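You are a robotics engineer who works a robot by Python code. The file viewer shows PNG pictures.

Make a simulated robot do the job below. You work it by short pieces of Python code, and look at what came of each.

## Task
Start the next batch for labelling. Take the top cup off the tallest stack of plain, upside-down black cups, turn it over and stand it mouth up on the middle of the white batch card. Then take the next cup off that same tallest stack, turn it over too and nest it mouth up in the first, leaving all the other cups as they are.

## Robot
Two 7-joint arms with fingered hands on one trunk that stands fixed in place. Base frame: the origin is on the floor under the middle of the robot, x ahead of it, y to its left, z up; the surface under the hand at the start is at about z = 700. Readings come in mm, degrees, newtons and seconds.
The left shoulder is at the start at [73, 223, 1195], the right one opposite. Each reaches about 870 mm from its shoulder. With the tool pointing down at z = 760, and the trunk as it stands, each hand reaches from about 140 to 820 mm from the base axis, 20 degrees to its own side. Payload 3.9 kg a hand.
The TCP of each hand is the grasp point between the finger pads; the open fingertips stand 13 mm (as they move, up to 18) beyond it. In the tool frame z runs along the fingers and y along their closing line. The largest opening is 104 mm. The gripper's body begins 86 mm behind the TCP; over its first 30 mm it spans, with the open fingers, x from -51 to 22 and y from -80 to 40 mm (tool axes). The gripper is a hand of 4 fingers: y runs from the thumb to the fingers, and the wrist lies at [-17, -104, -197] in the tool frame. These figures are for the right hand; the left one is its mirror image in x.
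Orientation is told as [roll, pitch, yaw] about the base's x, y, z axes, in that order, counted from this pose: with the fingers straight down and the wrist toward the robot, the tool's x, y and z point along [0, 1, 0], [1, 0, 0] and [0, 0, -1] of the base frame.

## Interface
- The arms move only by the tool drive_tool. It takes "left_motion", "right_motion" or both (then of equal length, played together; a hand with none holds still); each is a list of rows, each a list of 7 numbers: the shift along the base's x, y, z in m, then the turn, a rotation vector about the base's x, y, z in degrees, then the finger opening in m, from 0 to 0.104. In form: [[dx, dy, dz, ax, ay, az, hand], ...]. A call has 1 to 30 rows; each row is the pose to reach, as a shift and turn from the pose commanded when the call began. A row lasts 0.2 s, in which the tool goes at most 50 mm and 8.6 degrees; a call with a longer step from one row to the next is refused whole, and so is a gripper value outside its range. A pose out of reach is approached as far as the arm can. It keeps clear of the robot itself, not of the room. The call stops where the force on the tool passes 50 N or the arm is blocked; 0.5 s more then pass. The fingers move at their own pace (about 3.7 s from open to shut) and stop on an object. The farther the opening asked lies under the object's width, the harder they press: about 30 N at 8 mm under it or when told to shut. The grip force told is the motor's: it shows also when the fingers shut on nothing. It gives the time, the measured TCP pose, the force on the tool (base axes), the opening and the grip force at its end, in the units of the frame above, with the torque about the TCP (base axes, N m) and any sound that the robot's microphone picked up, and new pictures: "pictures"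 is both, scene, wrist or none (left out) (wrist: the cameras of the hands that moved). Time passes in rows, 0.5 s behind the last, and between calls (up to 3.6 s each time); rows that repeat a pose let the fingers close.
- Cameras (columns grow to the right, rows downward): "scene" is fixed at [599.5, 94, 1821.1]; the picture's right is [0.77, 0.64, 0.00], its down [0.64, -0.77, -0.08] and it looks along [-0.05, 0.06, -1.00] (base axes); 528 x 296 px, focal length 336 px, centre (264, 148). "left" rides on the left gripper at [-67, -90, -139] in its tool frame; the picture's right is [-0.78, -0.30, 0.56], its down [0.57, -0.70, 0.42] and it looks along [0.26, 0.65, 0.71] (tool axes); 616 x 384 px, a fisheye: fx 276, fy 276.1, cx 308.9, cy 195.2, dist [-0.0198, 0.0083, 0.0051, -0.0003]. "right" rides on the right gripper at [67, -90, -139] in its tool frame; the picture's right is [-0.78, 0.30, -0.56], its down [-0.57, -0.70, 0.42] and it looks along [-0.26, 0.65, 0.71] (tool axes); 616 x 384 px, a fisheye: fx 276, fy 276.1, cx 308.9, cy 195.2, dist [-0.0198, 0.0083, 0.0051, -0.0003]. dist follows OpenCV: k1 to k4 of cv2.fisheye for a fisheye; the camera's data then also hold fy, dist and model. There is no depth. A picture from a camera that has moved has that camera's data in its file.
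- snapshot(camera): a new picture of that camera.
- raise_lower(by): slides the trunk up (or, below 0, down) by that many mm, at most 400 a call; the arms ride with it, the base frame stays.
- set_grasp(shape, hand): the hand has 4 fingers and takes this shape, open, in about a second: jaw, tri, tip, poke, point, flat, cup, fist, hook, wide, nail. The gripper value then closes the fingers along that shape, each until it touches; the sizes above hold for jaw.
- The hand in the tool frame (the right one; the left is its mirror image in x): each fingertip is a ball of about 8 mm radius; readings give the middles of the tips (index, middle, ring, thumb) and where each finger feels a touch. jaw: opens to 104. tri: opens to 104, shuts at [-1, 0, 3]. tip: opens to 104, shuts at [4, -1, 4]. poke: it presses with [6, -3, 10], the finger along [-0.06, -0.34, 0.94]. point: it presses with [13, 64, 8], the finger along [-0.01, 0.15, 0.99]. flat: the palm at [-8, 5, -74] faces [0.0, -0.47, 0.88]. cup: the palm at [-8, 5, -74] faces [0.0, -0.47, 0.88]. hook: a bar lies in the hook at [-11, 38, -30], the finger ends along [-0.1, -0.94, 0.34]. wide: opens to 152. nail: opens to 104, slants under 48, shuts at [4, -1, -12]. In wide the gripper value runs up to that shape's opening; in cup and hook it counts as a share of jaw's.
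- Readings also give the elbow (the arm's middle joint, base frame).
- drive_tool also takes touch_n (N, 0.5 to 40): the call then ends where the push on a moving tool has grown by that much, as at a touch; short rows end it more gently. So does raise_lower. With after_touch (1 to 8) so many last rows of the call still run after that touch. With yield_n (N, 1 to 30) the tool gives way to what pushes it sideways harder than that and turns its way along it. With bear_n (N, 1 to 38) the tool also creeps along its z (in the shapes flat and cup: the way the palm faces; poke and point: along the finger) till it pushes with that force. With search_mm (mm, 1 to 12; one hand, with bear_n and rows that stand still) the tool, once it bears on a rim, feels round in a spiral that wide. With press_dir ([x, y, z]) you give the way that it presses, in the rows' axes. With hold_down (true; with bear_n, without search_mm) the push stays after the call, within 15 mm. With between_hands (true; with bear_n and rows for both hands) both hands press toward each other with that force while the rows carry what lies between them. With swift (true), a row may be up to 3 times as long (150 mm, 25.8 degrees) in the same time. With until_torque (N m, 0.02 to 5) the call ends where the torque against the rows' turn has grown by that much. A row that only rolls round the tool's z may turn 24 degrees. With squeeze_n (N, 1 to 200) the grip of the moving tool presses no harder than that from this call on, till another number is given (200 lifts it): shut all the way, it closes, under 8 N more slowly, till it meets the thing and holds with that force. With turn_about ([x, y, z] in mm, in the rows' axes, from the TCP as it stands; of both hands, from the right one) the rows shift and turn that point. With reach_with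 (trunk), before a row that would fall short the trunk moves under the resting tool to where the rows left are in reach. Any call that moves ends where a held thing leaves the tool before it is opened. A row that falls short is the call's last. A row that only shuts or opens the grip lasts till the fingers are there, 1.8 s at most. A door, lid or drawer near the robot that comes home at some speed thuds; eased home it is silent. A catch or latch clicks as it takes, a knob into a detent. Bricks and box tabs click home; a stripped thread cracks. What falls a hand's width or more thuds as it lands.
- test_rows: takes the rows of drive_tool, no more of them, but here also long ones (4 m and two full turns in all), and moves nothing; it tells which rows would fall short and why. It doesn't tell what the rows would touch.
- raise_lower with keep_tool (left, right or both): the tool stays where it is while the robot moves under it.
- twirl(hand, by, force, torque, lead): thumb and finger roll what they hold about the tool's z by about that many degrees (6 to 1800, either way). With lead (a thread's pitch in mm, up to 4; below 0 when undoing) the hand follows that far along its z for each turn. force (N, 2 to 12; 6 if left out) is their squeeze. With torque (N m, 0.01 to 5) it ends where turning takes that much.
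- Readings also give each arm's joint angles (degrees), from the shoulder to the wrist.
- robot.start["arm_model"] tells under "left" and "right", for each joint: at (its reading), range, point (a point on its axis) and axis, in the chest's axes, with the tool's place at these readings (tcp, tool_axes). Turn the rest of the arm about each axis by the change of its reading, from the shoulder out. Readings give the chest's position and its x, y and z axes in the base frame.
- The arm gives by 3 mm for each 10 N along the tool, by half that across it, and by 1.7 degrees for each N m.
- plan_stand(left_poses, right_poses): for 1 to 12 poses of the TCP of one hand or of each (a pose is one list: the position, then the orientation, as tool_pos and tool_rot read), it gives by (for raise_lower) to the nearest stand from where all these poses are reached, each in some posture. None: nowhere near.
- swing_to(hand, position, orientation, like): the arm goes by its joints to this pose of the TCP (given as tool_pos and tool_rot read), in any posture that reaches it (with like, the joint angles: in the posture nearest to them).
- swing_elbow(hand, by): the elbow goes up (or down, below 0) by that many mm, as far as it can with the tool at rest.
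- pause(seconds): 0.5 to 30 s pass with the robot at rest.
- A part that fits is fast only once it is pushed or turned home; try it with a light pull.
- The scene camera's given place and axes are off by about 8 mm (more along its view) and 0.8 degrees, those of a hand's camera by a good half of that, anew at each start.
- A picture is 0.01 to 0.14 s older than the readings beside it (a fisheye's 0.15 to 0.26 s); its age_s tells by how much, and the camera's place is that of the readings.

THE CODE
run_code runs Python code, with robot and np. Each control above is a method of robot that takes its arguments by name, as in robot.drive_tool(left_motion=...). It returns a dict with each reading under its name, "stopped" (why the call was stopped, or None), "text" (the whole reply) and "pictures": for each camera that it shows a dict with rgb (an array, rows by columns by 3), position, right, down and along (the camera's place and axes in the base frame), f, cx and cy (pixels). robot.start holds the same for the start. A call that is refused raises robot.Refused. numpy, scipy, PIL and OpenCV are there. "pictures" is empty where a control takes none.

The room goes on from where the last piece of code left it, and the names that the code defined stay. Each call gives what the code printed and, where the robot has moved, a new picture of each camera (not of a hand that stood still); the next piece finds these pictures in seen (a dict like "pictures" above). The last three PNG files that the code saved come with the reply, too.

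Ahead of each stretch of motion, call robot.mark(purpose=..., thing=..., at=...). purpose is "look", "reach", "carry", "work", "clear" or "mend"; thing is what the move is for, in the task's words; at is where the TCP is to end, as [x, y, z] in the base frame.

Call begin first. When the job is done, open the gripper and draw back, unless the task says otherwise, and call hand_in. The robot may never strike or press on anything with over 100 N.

Request:
begin()

```text
The code runs in /workdir/runs/start0.
clock: 0.0
left_tool_pos: [485.5, 364.5, 1140.4]
left_tool_rot: [0.0, 0.0, -0.1]
left_wrist_force: [0.1, 0.9, 0.1]
left_moment: [0.02, -0.01, 0.0]
left_width: 103.6
left_grasp_force: 0.1
left_shape: jaw
left_fingertips: [[-12.1, 58.7, 3.6], [11.0, 59.8, 4.5], [34.6, 60.4, -0.2], [0.4, -59.7, 0.8]]
left_joint angles: [9.7, 71.5, 20.6, 130.3, 70.9, -95.2, 34.3]
left_elbow: [129.9, 494.5, 1120.9]
right_tool_pos: [620.6, -92.4, 1228.3]
right_tool_rot: [0.0, 0.0, 0.1]
right_wrist_force: [0.4, -0.6, -0.1]
right_moment: [0.01, 0.0, 0.01]
right_width: 103.6
right_grasp_force: 0.0
right_shape: jaw
right_fingertips: [[11.8, 59.4, 2.8], [-11.4, 59.2, 4.0], [-34.6, 58.0, -1.1], [-0.1, -59.7, 1.9]]
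right_joint angles: [95.5, 57.6, -56.9, 80.9, -104.2, 88.3, -137.1]
right_elbow: [324.9, -366.0, 1302.6]
trunk travel left (down, up): [-648.0, 292.0]
chest position: [0.2, 1.1, 1195.6]
chest axes: [[1.0, -0.0002, -0.0002], [0.0002, 1.0, -0.0001], [0.0002, 0.0001, 1.0]]
at 0 s; pictures: scene, right, left
```

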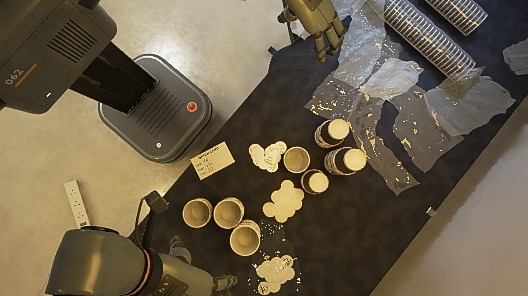

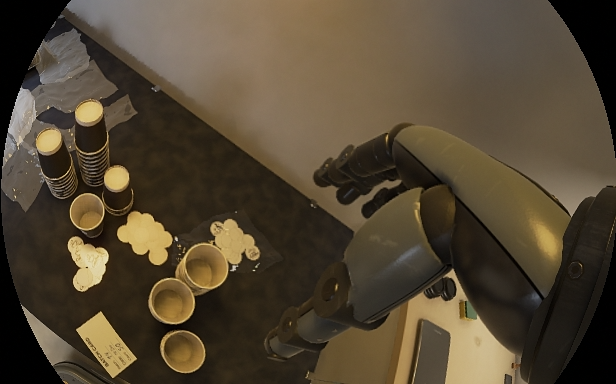

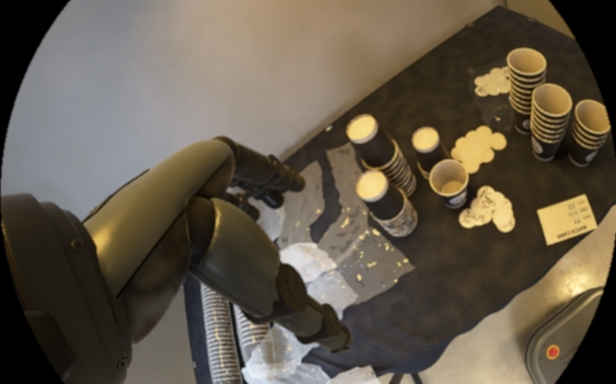

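```python
import numpy as np, cv2
from PIL import Image
S=robot.start
print(S.keys())
for k,v in S['pictures'].items():
    print(k,{a:(b if a!='rgb' else b.shape) for a,b in v.items()})
print(S['arm_model'])
def crop(p,box,s,name):
    im=Image.fromarray(p['rgb']).crop(box); im=im.resize((im.width*s,im.height*s),Image.LANCZOS); im.save(name)
P0=S['pictures']
crop(P0['scene'],(170,100,390,280),5,'a.png')
crop(P0['right'],(10,80,250,384),4,'b.png')
crop(P0['left'],(330,30,616,260),4,'c.png')
```

```text
dict_keys(['stopped', 'text', 'clock', 'left_tool_pos', 'left_tool_rot', 'left_wrist_force', 'left_moment', 'left_width', 'left_grasp_force', 'left_shape', 'left_fingertips', 'left_joint angles', 'left_elbow', 'right_tool_pos', 'right_tool_rot', 'right_wrist_force', 'right_moment', 'right_width', 'right_grasp_force', 'right_shape', 'right_fingertips', 'right_joint angles', 'right_elbow', 'trunk travel left (down, up)', 'chest position', 'chest axes', 'pictures', 'arm_model'])
scene {'position': array([ 599.5,   94. , 1821.1]), 'right': array([0.7698, 0.6383, 0.    ]), 'down': array([ 0.6364, -0.7676, -0.0764]), 'along': array([-0.0488,  0.0588, -0.9971]), 'f': 336.0, 'cx': 264.0, 'cy': 148.0, 'age_s': 0.085, 'rgb': (296, 528, 3)}
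right {'position': array([ 530.8,  -26.3, 1368.3]), 'right': array([ 0.2962, -0.7761,  0.5566]), 'down': array([-0.7008, -0.5726, -0.4256]), 'along': array([ 0.649 , -0.264 , -0.7135]), 'f': 276.0, 'cx': 308.9, 'cy': 195.2, 'fy': 276.1, 'dist': array([-0.0198,  0.0083,  0.0051, -0.0003]), 'model': 'fisheye', 'age_s': 0.202, 'rgb': (384, 616, 3)}
left {'position': array([ 395. ,  297.1, 1278.8]), 'right': array([-0.2969, -0.7751, -0.5577]), 'down': array([-0.7013,  0.5734, -0.4235]), 'along': array([ 0.6481,  0.2654, -0.7139]), 'f': 276.0, 'cx': 308.9, 'cy': 195.2, 'fy': 276.1, 'dist': array([-0.0198,  0.0083,  0.0051, -0.0003]), 'model': 'fisheye', 'age_s': 0.205, 'rgb': (384, 616, 3)}
{'left': {'at': [9.71, 71.46, 20.62, 130.3, 70.91, -95.16, 34.26], 'range': [[-66.0, 170.0], [-23.0, 147.0], [-147.0, 147.0], [2.0, 144.0], [-164.0, 164.0], [-115.0, 115.0], [-172.0, 172.0]], 'point': [[69.8, 153.4, 0.1], [73.2, 222.9, 0.4], [81.8, 304.9, -26.5], [127.8, 498.3, -74.9], [212.6, 459.9, -10.8], [380.1, 380.7, 141.5], [413.2, 380.7, 97.6]], 'axis': [[0.0001, -0.9553, -0.2956], [0.9856, -0.0499, 0.1614], [-0.0986, -0.9457, 0.3098], [0.4754, -0.3183, -0.8202], [-0.603, 0.561, -0.5672], [-0.4499, -0.8263, -0.3389], [-0.6019, 0.0002, 0.7986]], 'slides': [False, False, False, False, False, False, False], 'tcp': [484.6, 363.9, -55.0], 'tool_axes': [[0.0004, 1.0, 0.0001], [1.0, -0.0004, 0.0001], [0.0001, 0.0001, -1.0]]}, 'right': {'at': [95.51, 57.6, -56.94, 80.87, -104.21, 88.28, -137.07], 'range': [[-66.0, 170.0], [-23.0, 147.0], [-147.0, 147.0], [2.0, 144.0], [-164.0, 164.0], [-115.0, 115.0], [-172.0, 172.0]], 'point': [[69.8, -153.6, 0.1], [90.2, -216.5, 21.6], [156.0, -268.4, 44.3], [323.9, -366.0, 108.5], [409.6, -313.0, 159.9], [515.7, -110.2, 231.3], [548.8, -110.1, 187.4]],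 'axis': [[-0.0001, -0.9554, 0.2954], [0.0963, -0.2941, -0.9509], [0.7578, -0.5978, 0.2616], [-0.4327, -0.1603, 0.8872], [0.6024, 0.6807, 0.4168], [-0.544, 0.7323, -0.4097], [0.602, 0.0004, -0.7985]], 'slides': [False, False, False, False, False, False, False], 'tcp': [620.2, -93.3, 34.8], 'tool_axes': [[-0.0002, 1.0, 0.0004], [1.0, 0.0002, 0.0002], [0.0002, 0.0004, -1.0]]}}
at 0 s; pictures: a.png, b.png, c.png
```

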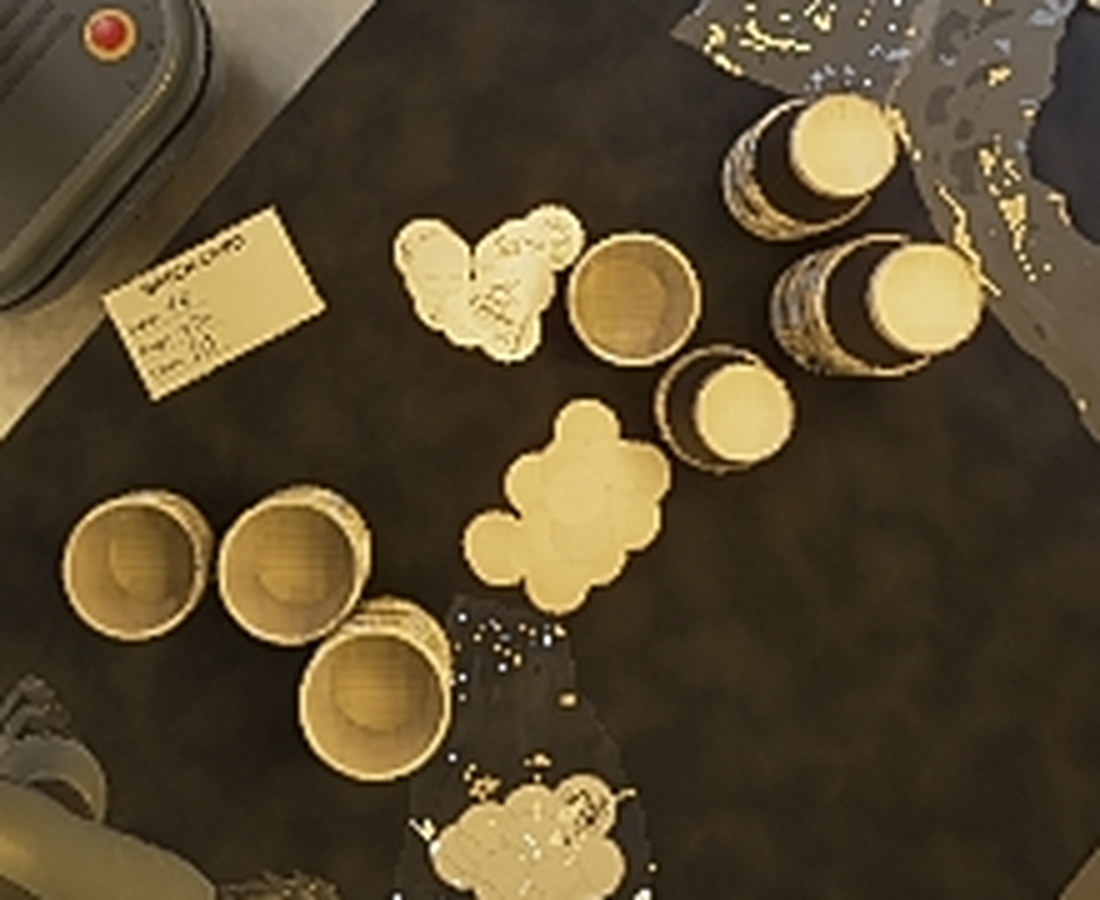

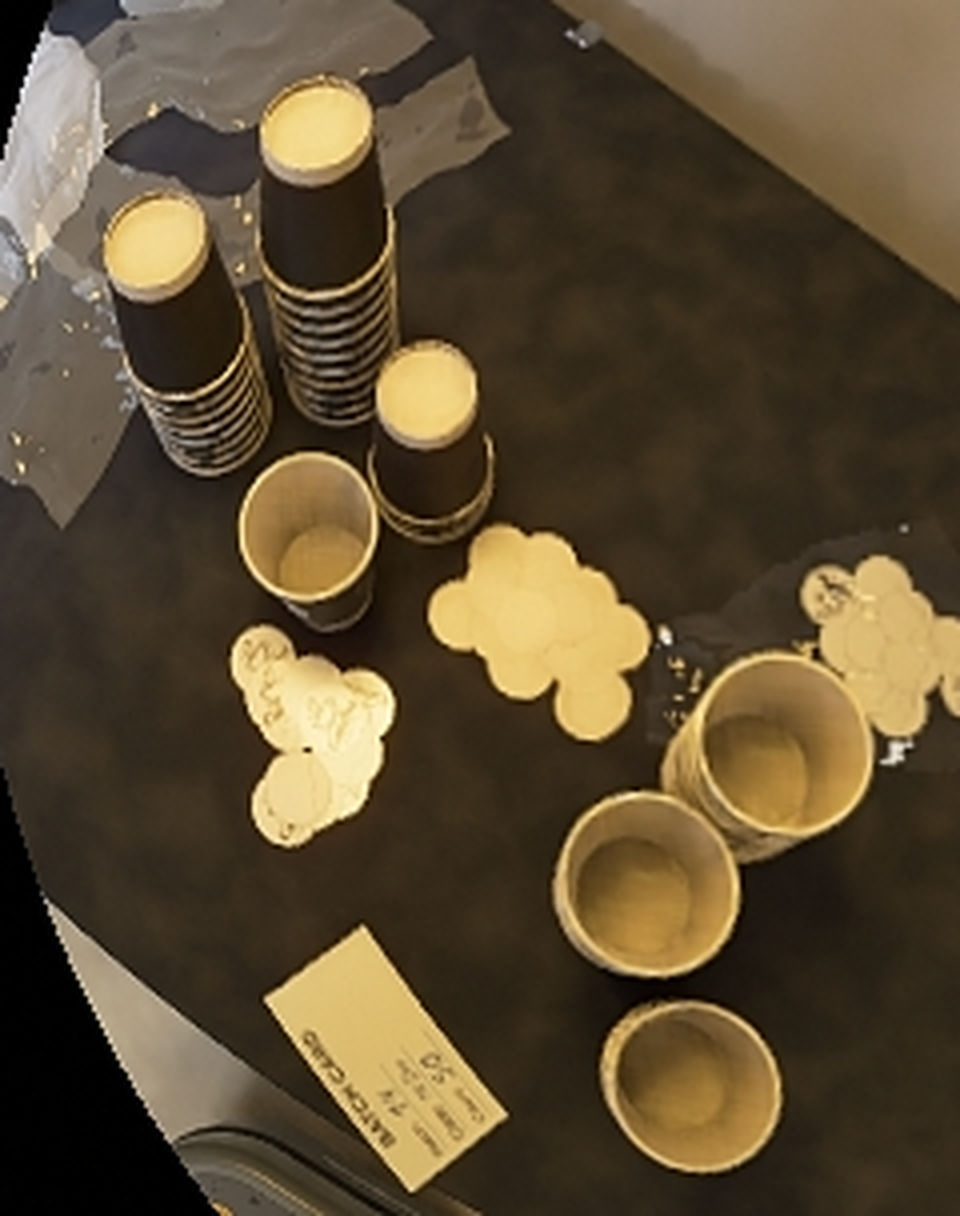

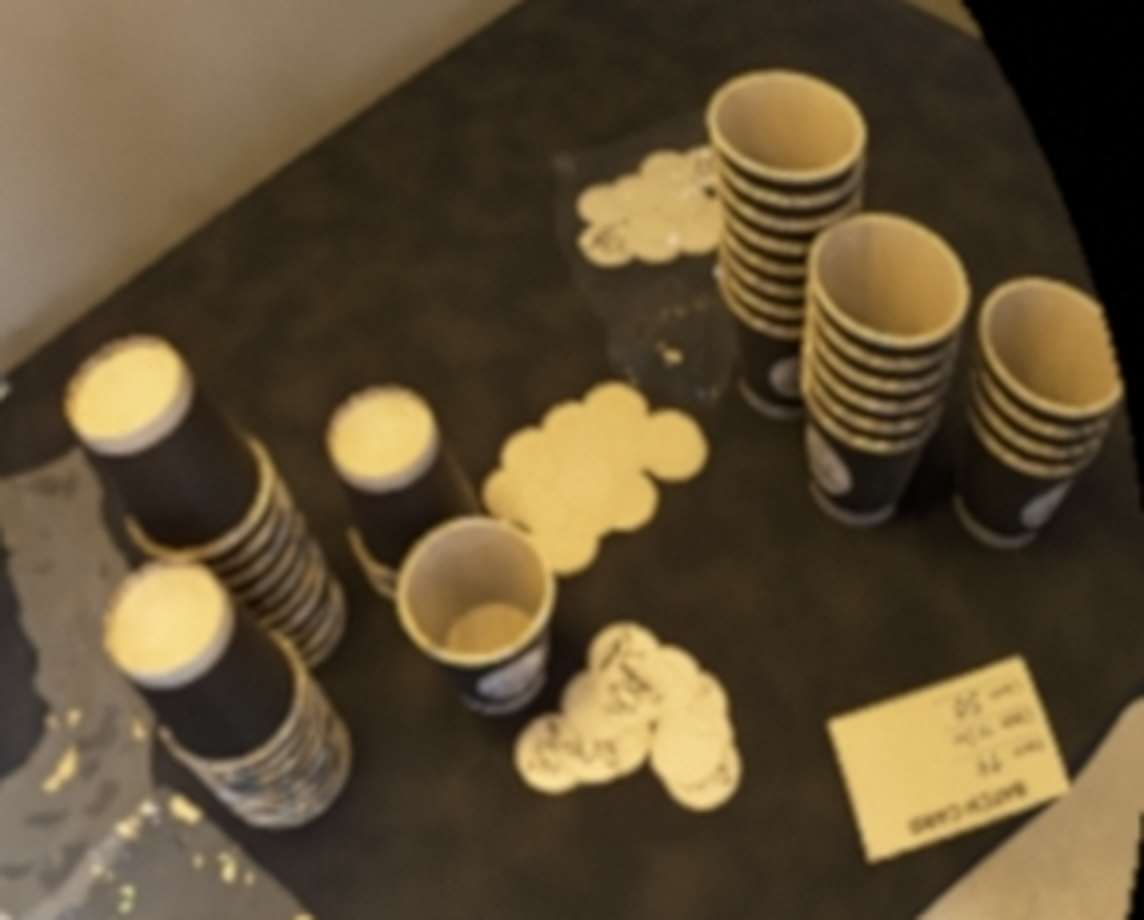

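```python
from scipy.spatial.transform import Rotation as Rot
from scipy.optimize import least_squares
def axes(p): return np.array([p['right'],p['down'],p['along']])
def ray(p,u,v):
    if p.get('model')=='fisheye':
        K=np.array([[p['f'],0,p['cx']],[0,p['fy'],p['cy']],[0,0,1.]])
        q=cv2.fisheye.undistortPoints(np.array([[[u,v]]],float),K,np.array(p['dist'],float))[0,0]
    else: q=[(u-p['cx'])/p['f'],(v-p['cy'])/p['f']]
    d=axes(p).T@np.array([q[0],q[1],1.]); return d/np.linalg.norm(d)
def proj(p,X):
    X=np.atleast_2d(X).astype(float); c=(X-p['position'])@axes(p).T
    if p.get('model')=='fisheye':
        r=np.hypot(c[:,0],c[:,1]); th=np.arctan2(r,c[:,2]); k=p['dist']
        td=th*(1+k[0]*th**2+k[1]*th**4+k[2]*th**6+k[3]*th**8); s=td/np.maximum(r,1e-9)
        return np.c_[p['cx']+p['f']*c[:,0]*s,p['cy']+p['fy']*c[:,1]*s]
    return np.c_[p['cx']+p['f']*c[:,0]/c[:,2],p['cy']+p['f']*c[:,1]/c[:,2]]
def onz(p,u,v,z):
    d=ray(p,u,v); return p['position']+d*(z-p['position'][2])/d[2]
def tri(obs):
    A=np.zeros((3,3));b=np.zeros(3)
    for p,u,v in obs:
        d=ray(p,u,v);M=np.eye(3)-np.outer(d,d);A+=M;b+=M@p['position']
    X=np.linalg.solve(A,b)
    return X.round(1),[ (proj(p,X)[0]-[u,v]).round(1) for p,u,v in obs]
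sc=lambda x,y:(P0['scene'],170+(x+.5)/5-.5,100+(y+.5)/5-.5)
rc=lambda x,y:(P0['right'],10+(x+.5)/4-.5,80+(y+.5)/4-.5)
lc=lambda x,y:(P0['left'],330+(x+.5)/4-.5,30+(y+.5)/4-.5)
OB={'A':[sc(926,297),rc(317,123),lc(127,386)],
'B':[sc(846,145),rc(155,238),lc(166,617)],
'C':[sc(745,411),rc(427,387),lc(382,432)],
'single':[sc(634,298),rc(309,527),lc(476,590)],
'U1':[sc(375,702),rc(780,745),lc(787,125)],
'U2':[sc(291,571),rc(650,882),lc(889,280)],
'U3':[sc(134,568),rc(694,1087),lc(1050,347)],
'c1':[sc(273,205),rc(264,997),lc(869,863)],
'c2':[sc(327,307),rc(361,925),lc(828,721)],
'c3':[sc(156,402),rc(510,1114),lc(1021,655)],
'c4':[sc(102,297),rc(412,1193),lc(1071,792)]}
for k,o in OB.items(): print(k,tri(o),tri(o[1:])[0])
```

```text
A (array([759.5, 278. , 942.6]), [array([ 1.2, -0.4]), array([-0.6,  1.3]), array([ 0.6, -1.1])]) [762.8 280.5 939.8]
B (array([680.6, 325.3, 893.5]), [array([ 0.7, -0.4]), array([-0.2,  0.9]), array([ 0.4, -0.8])]) [682.1 327.3 891.5]
C (array([741.6, 181.1, 827.8]), [array([1.5, 0. ]), array([-0.9,  1.2]), array([ 1.1, -0.8])]) [746.4 183.  822.6]
single (array([650.6, 193.1, 797.6]), [array([1.3, 0.2]), array([-0.7,  0.2]), array([ 1.8, -0.1])]) [654.  194.6 793. ]
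U1 (array([676.6, -72.2, 905.3]), [array([1.9, 0.1]), array([-0.3,  0.2]), array([ 2.4, -0. ])]) [680.  -71.9 902.3]
U2 (array([597.9, -54. , 871. ]), [array([1.9, 0.5]), array([-0.6,  0.5]), array([2.3, 0.1])]) [601.4 -54.1 867.5]
U3 (array([ 527.8, -115.9,  838.3]), [array([2.1, 0.7]), array([-0.6, -0.4]), array([3.4, 0.7])]) [ 531.2 -116.1  835.2]
c1 (array([433.3,  94.9, 708. ]), [array([1.5, 1. ]), array([-0.8, -0. ]), array([2.2, 1.1])]) [436.1  94.9 703.7]
c2 (array([503.7,  66.7, 713.6]), [array([1.3, 0.5]), array([-0.5, -0.4]), array([2.3, 0.8])]) [506.3  66.9 709.8]
c3 (array([457.3, -53.7, 705.6]), [array([1.6, 0.7]), array([-0.5, -0. ]), array([2.2, 0.8])]) [460.1 -53.8 702.5]
c4 (array([384.9, -24.7, 702.9]), [array([1.6, 1. ]), array([-0.6, -0.1]), array([2.3, 1.3])]) [387.7 -25.  700.1]
at 0 s; pictures: none, as the robot has not moved
```

```python
def corr(p,e):
    q=dict(p);A=axes(p);U,_,Vt=np.linalg.svd(A);A=U@Vt
    q['position']=p['position']+A.T@np.array(e[:3])
    B=(A.T@Rot.from_rotvec(np.radians(e[3:6])).as_matrix()).T
    q['right'],q['down'],q['along']=B;return q
names=list(OB);X0=np.array([tri(OB[k])[0] for k in names])
sig=np.array([[5,5,8,.5,.5,.5],[2.7,2.7,4,.28,.28,.28],[2.7,2.7,4,.28,.28,.28]])
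def res(x):
    E=x[:18].reshape(3,6);X=x[18:].reshape(-1,3);r=list((E/sig).ravel())
    cams=[corr(P0[n],E[i]) for i,n in enumerate(['scene','right','left'])]
    for k,Xk in zip(names,X):
        for c,(p,u,v) in zip(cams,OB[k]): r+=list((proj(c,Xk)[0]-[u,v])/.4)
    zc=X[-4:,2]; r+=list((zc-zc.mean())/.3); r.append((zc.mean()-700.5)/4)
    return np.array(r)
s=least_squares(res,np.r_[np.zeros(18),X0.ravel()])
E=dict(zip(['scene','right','left'],s.x[:18].reshape(3,6)));PT=dict(zip(names,s.x[18:].reshape(-1,3)))
np.set_printoptions(precision=2,suppress=True,linewidth=160)
print(E,s.cost);print(PT)
card=np.mean([PT['c%d'%i] for i in (1,2,3,4)],0);print(card)
def circ(c,r,n=(0,0,1),N=72):
    n=np.array(n,float);n/=np.linalg.norm(n);a=np.cross(n,[1,0,0] if abs(n[0])<.9 else [0,1,0]);a/=np.linalg.norm(a);b=np.cross(n,a)
    t=np.linspace(0,2*np.pi,N,endpoint=False)[:,None];return np.array(c)+r*(np.cos(t)*a+np.sin(t)*b)
def over(p,box,s,name,sets,gamma=1.0):
    im=Image.fromarray((255*(p['rgb']/255.)**gamma).astype(np.uint8)).crop(box); im=np.array(im.resize((im.width*s,im.height*s),Image.BICUBIC))
    for X in sets:
        for u,v in proj(p,X): cv2.circle(im,(int(round((u+.5-box[0])*s-.5)),int(round((v+.5-box[1])*s-.5))),1,(0,255,255),-1)
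    Image.fromarray(im).save(name)
sets=[]
for k in 'ABC': sets+=[circ(PT[k],28),circ(PT[k]-[0,0,100],41),circ([*PT[k][:2],card[2]],41)]
for k in ['single','U1','U2','U3']: sets+=[circ(PT[k],41),circ([*PT[k][:2],card[2]],28)]
over(corr(P0['right'],E['right']),(25,90,145,245),8,'b.png',sets,.7)
over(corr(P0['left'],E['left']),(335,40,616,245),5,'c.png',sets,.7)
over(corr(P0['scene'],E['scene']),(270,110,380,205),10,'a.png',sets,.7)
```

```text
{'scene': array([ 2.21, -2.08,  0.25, -0.38,  0.16, -0.28]), 'right': array([-0.45,  0.25,  5.25, -0.16,  0.01, -0.08]), 'left': array([-0.38, -0.18, -5.39,  0.03,  0.07,  0.13])} 14.738917556308182
{'A': array([764.59, 277.55, 937.23]), 'B': array([685.36, 325.96, 885.47]), 'C': array([746.64, 179.53, 820.87]), 'single': array([654.86, 191.61, 789.2 ]), 'U1': array([678.67, -74.59, 904.36]), 'U2': array([600.33, -56.84, 868.84]), 'U3': array([ 529.94, -118.8 ,  836.4 ]), 'c1': array([434.84,  92.11, 700.49]), 'c2': array([506.19,  62.99, 700.61]), 'c3': array([459.02, -57.13, 700.51]), 'c4': array([386.42, -27.44, 700.44])}
[446.62  17.63 700.51]
at 0 s; pictures: b.png, c.png, a.png
```

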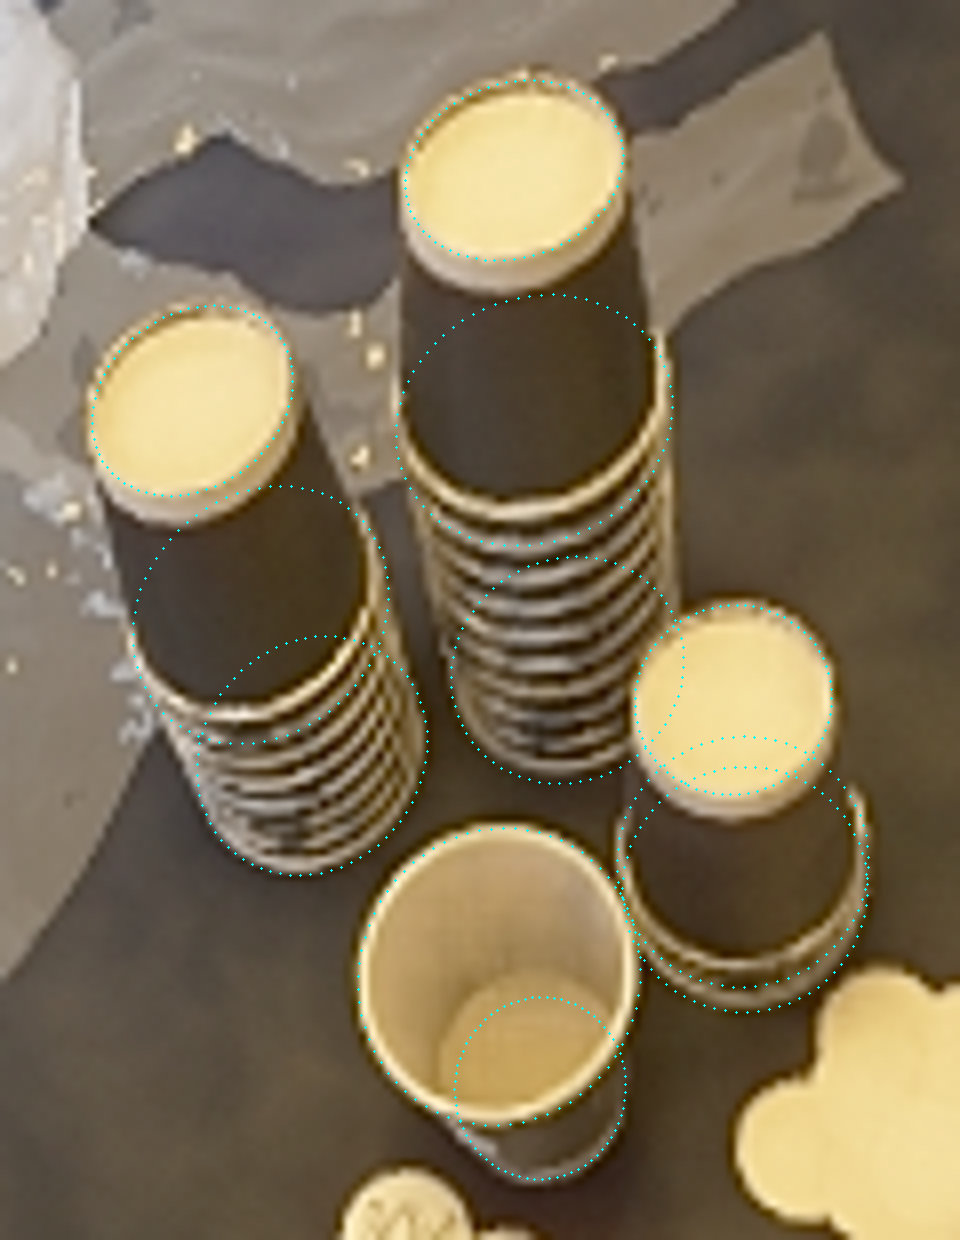

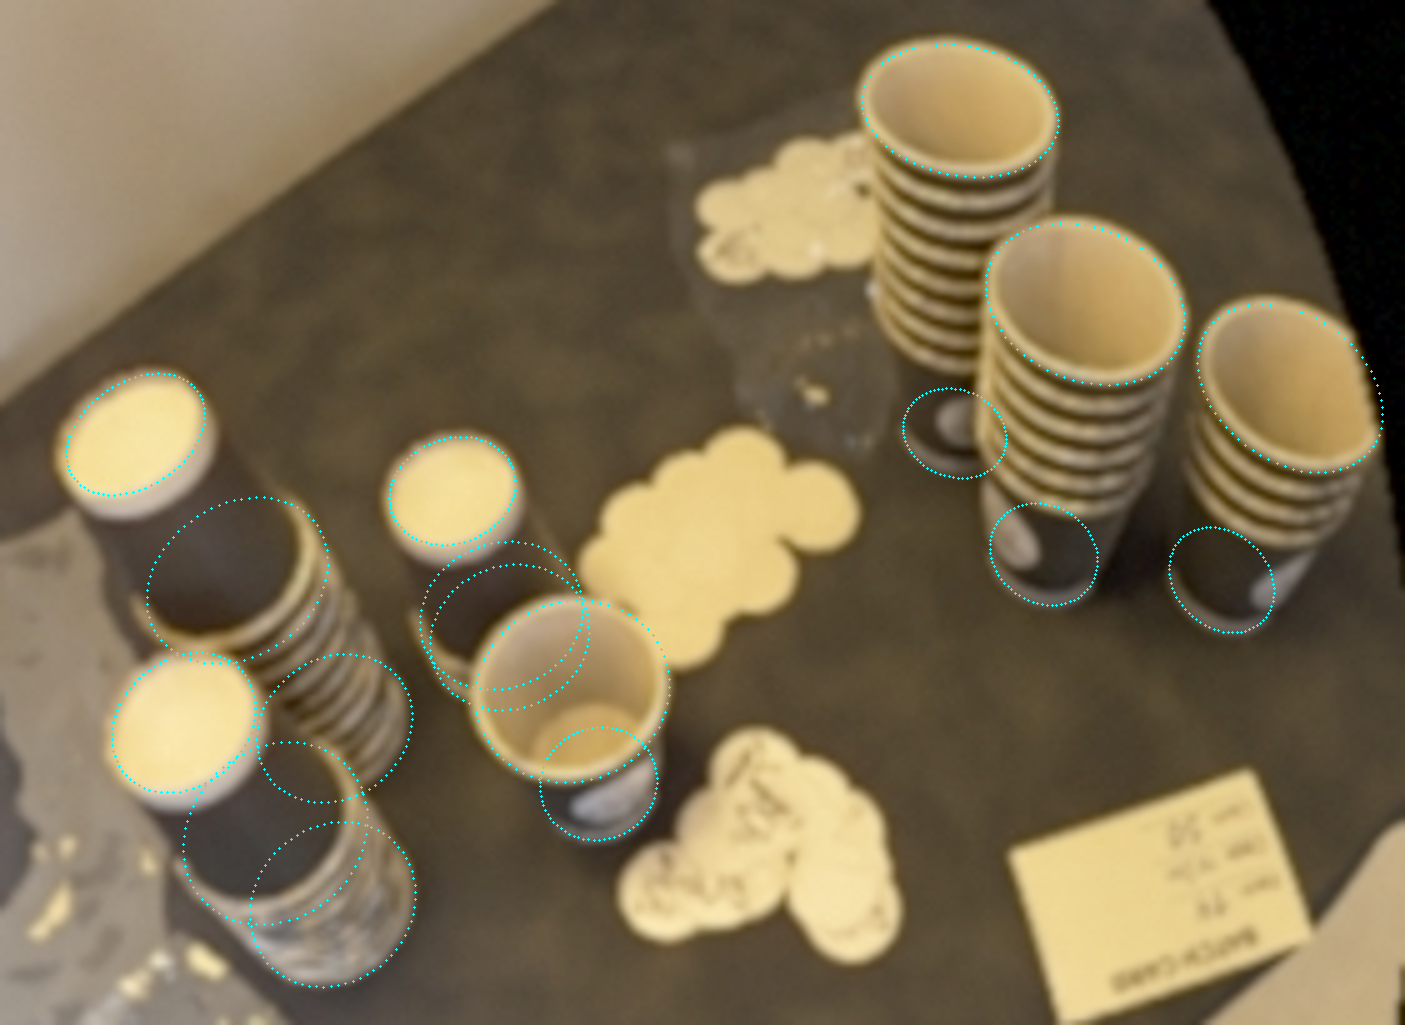

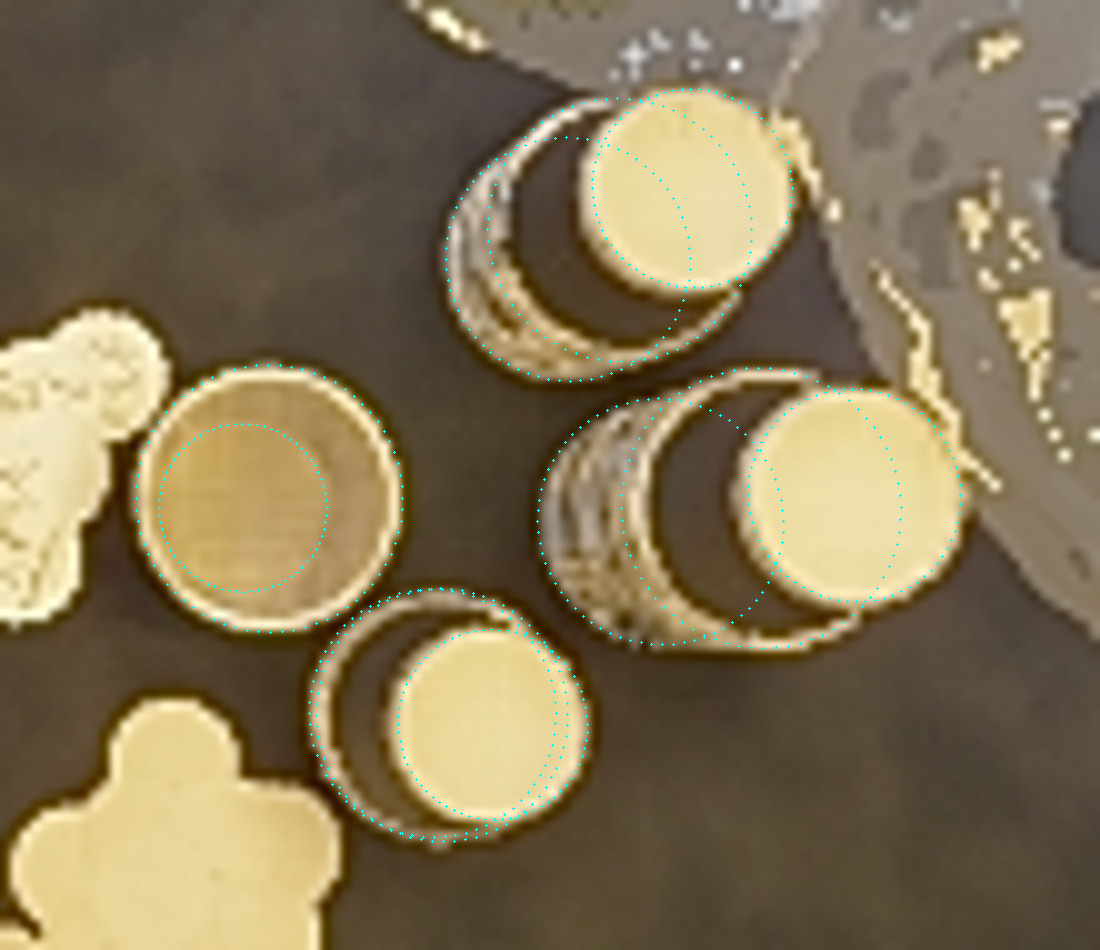

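```python
R0=np.array([[0,1,0],[1,0,0],[0,0,-1.]]).T
def RM(rpy): return Rot.from_euler('xyz',rpy,degrees=True).as_matrix()@R0
def RPY(R): return Rot.from_matrix(R@R0.T).as_euler('xyz',degrees=True)
CMD={h:[np.array(S[h+'_tool_pos'],float),RM(S[h+'_tool_rot']),104.] for h in ('left','right')}
def row(h,p,R,w):
    p0,Ra,_=CMD[h]
    return [*((np.array(p)-p0)/1000),*Rot.from_matrix(R@Ra.T).as_rotvec(degrees=True),w/1000]
def trow(h,L): return [[float(a) for a in row(h,p,RM(r),w)] for p,r,w in L]
L=[([764,278,1000],[0,0,0],90),([764,278,920],[0,0,0],90),([764,278,1020],[0,0,0],60),([650,210,1050],[-45,0,0],60),([530,130,1030],[-90,0,0],60),([530,130,1030],[-90,0,0],60),([530,190,1030],[-90,0,0],90),([650,230,1030],[-45,0,0],90),([764,278,1000],[0,0,0],90)]
Rr=[(S['right_tool_pos'],[0,0,0],104)]*3+[([570,-50,1130],[45,0,0],104),([530,10,1030],[90,0,0],104),([530,65,1030],[90,0,0],104),([530,65,1030],[90,0,0],80),([446,18,900],[0,0,20],80),([446,18,785],[0,0,20],80)]
t=robot.test_rows(left_motion=trow('left',L),right_motion=trow('right',Rr));print(t)
print(robot.plan_stand(left_poses=[list(map(float,p))+r for p,r,w in L],right_poses=[list(map(float,p))+r for p,r,w in Rr]))
for u,v in [(170,188),(245,100),(140,225),(528,85),(380,280)]: print(onz(corr(P0['scene'],E['scene']),u,v,700))
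def tipsW(r,h): return np.array(r[h+'_tool_pos'])+np.array(r[h+'_fingertips'])@RM(r[h+'_tool_rot']).T
for h,n,box in (('left','a.png',(180,120,380,370)),('right','b.png',(240,110,440,370))):
    p=P0[h];over(p,box,4,n,[circ(t,8,t-p['position'],24) for t in tipsW(S,h)],.5)
```

```text
{'stopped': None, 'text': 'every row is in reach\nleft fingertips at the last pose, as now bent (base frame): [[822.0, 266.0, 996.0], [823.0, 289.0, 995.0], [823.0, 313.0, 999.0], [703.0, 277.0, 998.0]]\nright fingertips at the last pose, as now bent (base frame): [[497.0, 49.0, 783.0], [506.0, 27.0, 782.0], [513.0, 4.0, 786.0], [389.0, -3.0, 785.0]]', 'every row is in reach': '', 'left fingertips at the last pose, as now bent (base frame)': [[822.0, 266.0, 996.0], [823.0, 289.0, 995.0], [823.0, 313.0, 999.0], [703.0, 277.0, 998.0]], 'right fingertips at the last pose, as now bent (base frame)': [[497.0, 49.0, 783.0], [506.0, 27.0, 782.0], [513.0, 4.0, 786.0], [389.0, -3.0, 785.0]], 'pictures': {}}
{'stopped': None, 'text': 'by: 0.0', 'by': 0.0, 'pictures': {}}
[ 398.66 -142.57  700.  ]
[398.71 242.76 700.  ]
[ 402.5  -297.05  700.  ]
[1102.18  899.63  700.  ]
[1118.76   71.33  700.  ]
at 0 s; pictures: scene, a.png, b.png
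```

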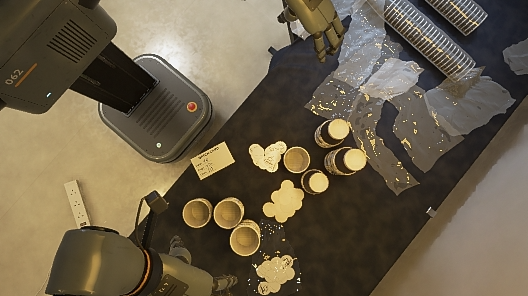

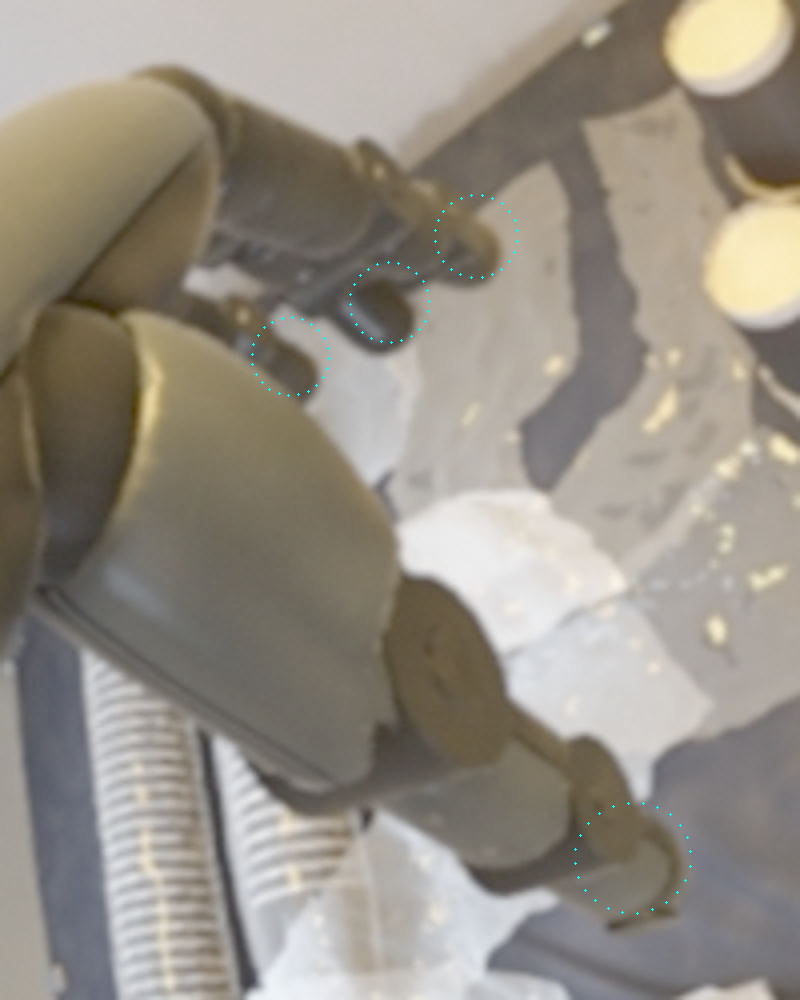

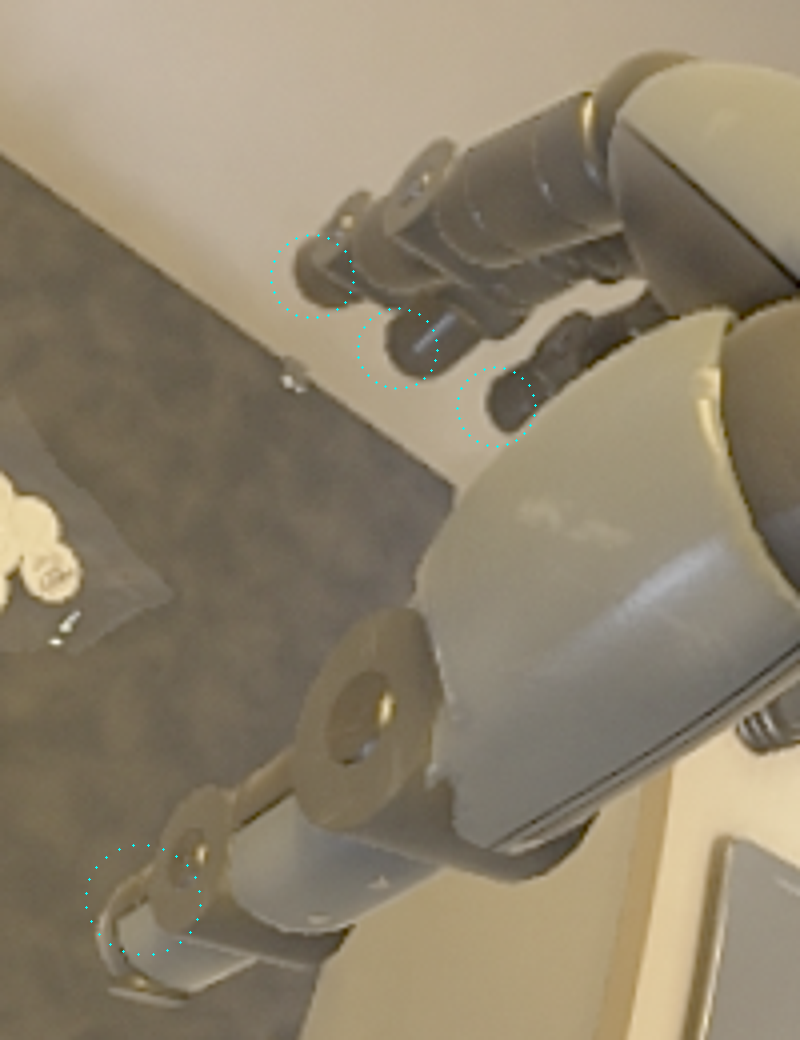

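```python
from math import comb
def bez(P,s):
    n=len(P)-1;return sum(comb(n,i)*s**i*(1-s)**(n-i)*np.array(P[i],float) for i in range(n+1))
def ease(n):
    t=np.arange(1,n+1)/n;return .5*(3*t**2-2*t**3)+.5*(t-np.sin(2*np.pi*t)/(2*np.pi)*.35)
def path(h,p,R,w,n,via=(),rs=(0,1),ws=(0,1)):
    p0,Ra,w0=CMD[h];R=RM(R) if np.ndim(R)==1 else R
    rv=Rot.from_matrix(R@Ra.T).as_rotvec();out=[]
    f=lambda s,r:np.clip((s-r[0])/(r[1]-r[0]),0,1)
    for s in ease(n): out.append((bez([p0,*via,p],s),Rot.from_rotvec(rv*f(s,rs)).as_matrix()@Ra,w0+(w-w0)*f(s,ws)))
    return out
LOG=[]
def show(r,hs=('left','right')):
    print('t',r.get('clock'),'stopped',r['stopped'],{k:v for k,v in r.items() if not k.startswith(('left_','right_','chest','trunk')) and k not in('text','pictures','clock','stopped')})
    for h in hs: print({k[len(h)+1:]:v for k,v in r.items() if k.startswith(h+'_')})
def go(left=None,right=None,test=False,**kw):
    a={h+'_motion':[[float(x) for x in row(h,*q)] for q in Q] for h,Q in (('left',left),('right',right)) if Q}
    for k,v in a.items():
        d=np.diff(np.vstack([np.zeros(7),v]),axis=0);print(k,len(v),'max step',np.linalg.norm(d[:,:3],axis=1).max()*1000,np.linalg.norm(d[:,3:6],axis=1).max())
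    if test: t=robot.test_rows(**a);print(t['text']);return t
    r=robot.drive_tool(**a,**kw);LOG.append(r)
    for h,Q in (('left',left),('right',right)):
        if Q: CMD[h]=[np.array(Q[-1][0],float),Q[-1][1],Q[-1][2]] if not r['stopped'] else [np.array(r[h+'_tool_pos'],float),RM(r[h+'_tool_rot']),Q[-1][2]]
    show(r,[h for h,Q in (('left',left),('right',right)) if Q]);return r
robot.mark(purpose='reach',thing='top cup of the tallest stack of plain upside-down black cups',at=[764,278,927])
r=robot.set_grasp(shape='tri',hand='left');show(r,['left'])
r=go(left=path('left',[764,278,972],[0,0,0],84,11,via=[[740,285,1090]]))
```

```text
t 0.9 stopped None {}
{'tool_pos': [485.4, 364.6, 1140.4], 'tool_rot': [0.0, 0.0, -0.1], 'wrist_force': [0.2, 0.4, 0.2], 'moment': [-0.01, -0.01, 0.01], 'width': 103.7, 'grasp_force': 0.1, 'shape': 'tri', 'fingertips': [[-12.1, 58.7, 3.6], [11.0, 59.8, 4.5], [29.5, -8.1, -48.8], [0.4, -59.7, 0.8]], 'joint angles': [9.7, 71.5, 20.6, 130.3, 70.9, -95.2, 34.3], 'elbow': [129.9, 494.5, 1120.9]}
left_motion 11 max step 47.87929534891826 0.012914223010406935
t 3.6 stopped None {"left joints allow a turn about the tool's z of": [50.0, -70.0]}
{'tool_pos': [762.4, 275.5, 972.5], 'tool_rot': [0.0, 0.1, -0.1], 'wrist_force': [0.4, 0.6, 0.1], 'moment': [-0.01, 0.0, -0.01], 'width': 84.6, 'grasp_force': 0.1, 'shape': 'tri', 'fingertips': [[-9.9, 50.0, 4.5], [10.5, 49.6, 3.6], [30.2, -7.3, -54.6], [0.6, -51.0, 2.9]], 'joint angles': [54.9, 43.4, -38.0, 70.6, 46.3, -66.6, 28.8], 'elbow': [319.2, 367.4, 1106.8]}
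at 4 s; pictures: scene, left
```

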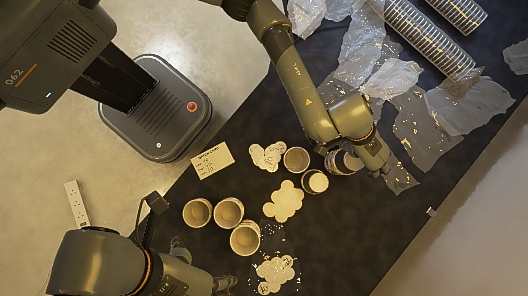

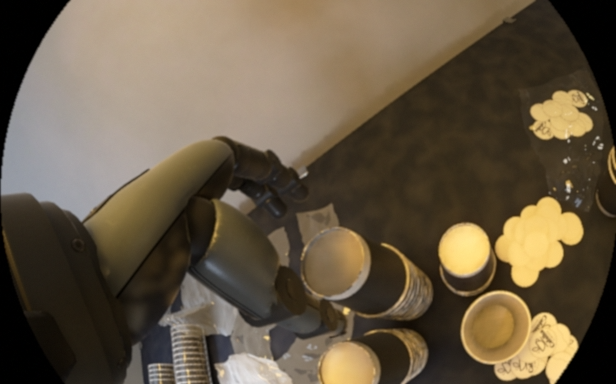

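```python
def snap(c):
    r=robot.snapshot(camera=c);return r['pictures'][c]
L1=seen['left'];rr=robot.snapshot(camera='right');print(rr['text']);R1=rr['pictures']['right']
print(L1['position'],R1['position'])
def cupsets():
    sets=[]
    for k in 'ABC': sets+=[circ(PT[k],28.5),circ(PT[k]-[0,0,89],40)]
    sets+=[circ(PT['single'],40)];return sets
def tipsets(r,h,p): return [circ(t,8,t-p['position'],20) for t in tipsW(r,h)]
over(corr(L1,E['left']),(240,150,550,384),4,'a.png',cupsets()+tipsets(r,'left',L1),.7)
over(corr(R1,E['right']),(20,50,150,200),7,'b.png',cupsets()+tipsets(r,'left',R1),.7)
crop(L1,(280,200,540,384),5,'c.png')
```

```text
taken
[ 672.7  208.9 1110.5] [ 531.1  -26.2 1368.1]
at 4 s; pictures: a.png, b.png, c.png
```

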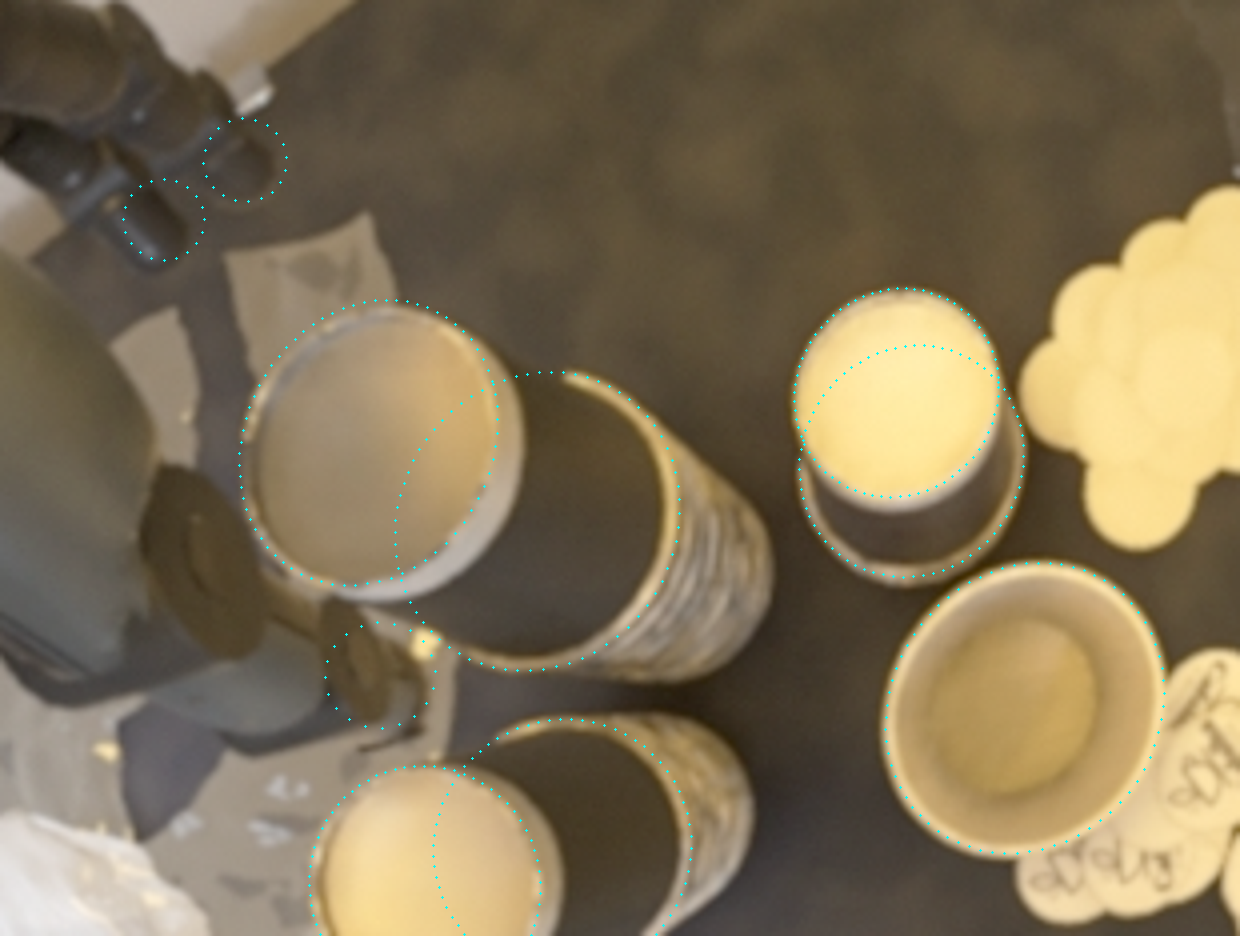

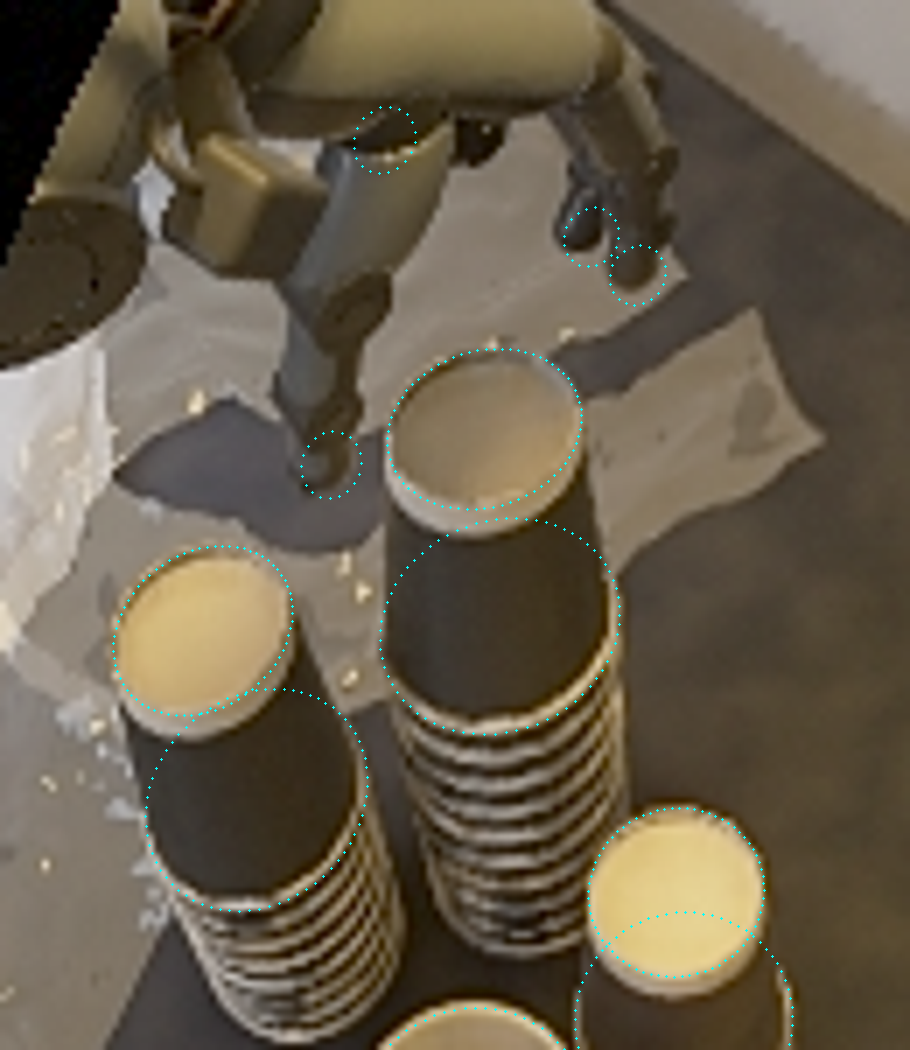

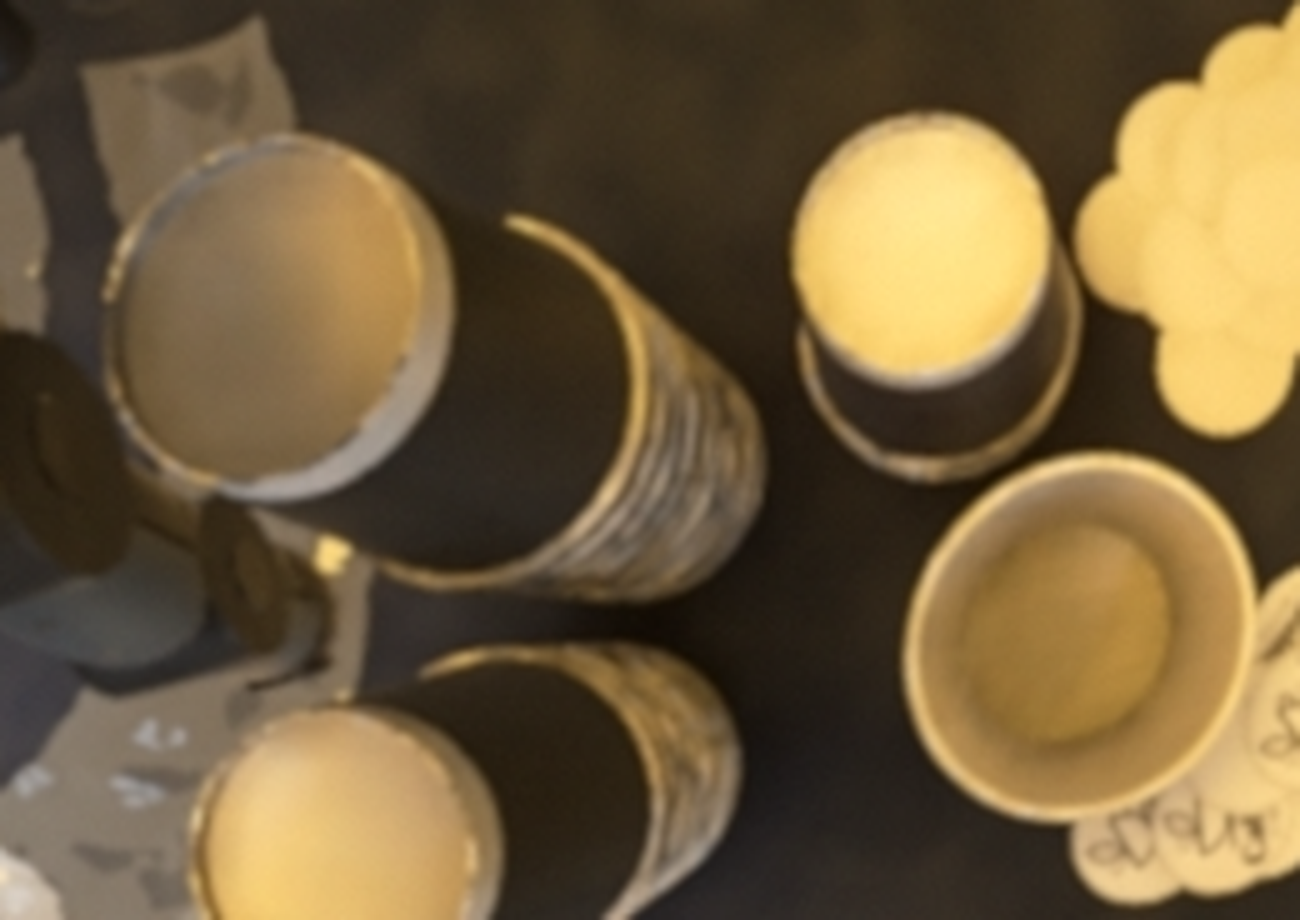

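```python
Q=path('left',[764.8,278.3,925],[0,0,0],72,5)
Q+=[(Q[-1][0],Q[-1][1],0)]
r=go(left=Q,squeeze_n=6)
L2=snap('left');R2=snap('right')
over(corr(L2,E['left']),(220,130,480,384),4,'a.png',cupsets()[:2]+tipsets(r,'left',L2),.7)
over(corr(R2,E['right']),(20,50,150,200),7,'b.png',cupsets()[:2]+tipsets(r,'left',R2),.7)
```

```text
left_motion 6 max step 13.197059923134468 3.4879492177515634e-18
t 6.5 stopped None {"left joints allow a turn about the tool's z of": [50.0, -70.0]}
{'tool_pos': [762.8, 278.1, 922.1], 'tool_rot': [0.0, 0.0, -0.1], 'wrist_force': [0.4, -0.1, -0.2], 'moment': [-0.02, 0.0, 0.0], 'width': 52.4, 'grasp_force': 5.4, 'shape': 'tri', 'fingertips': [[-10.4, 31.6, 3.7], [11.4, 32.6, 4.2], [29.3, -7.1, -57.4], [-0.4, -37.8, 3.2]], 'touch': [[-8.5, 26.1, 3.7], [8.7, 27.0, 4.2], None, [0.7, -31.6, 3.9]], 'joint angles': [52.1, 41.1, -39.4, 67.2, 44.1, -61.3, 28.6], 'elbow': [317.0, 359.3, 1090.9]}
at 7 s; pictures: scene, left, a.png, b.png
```

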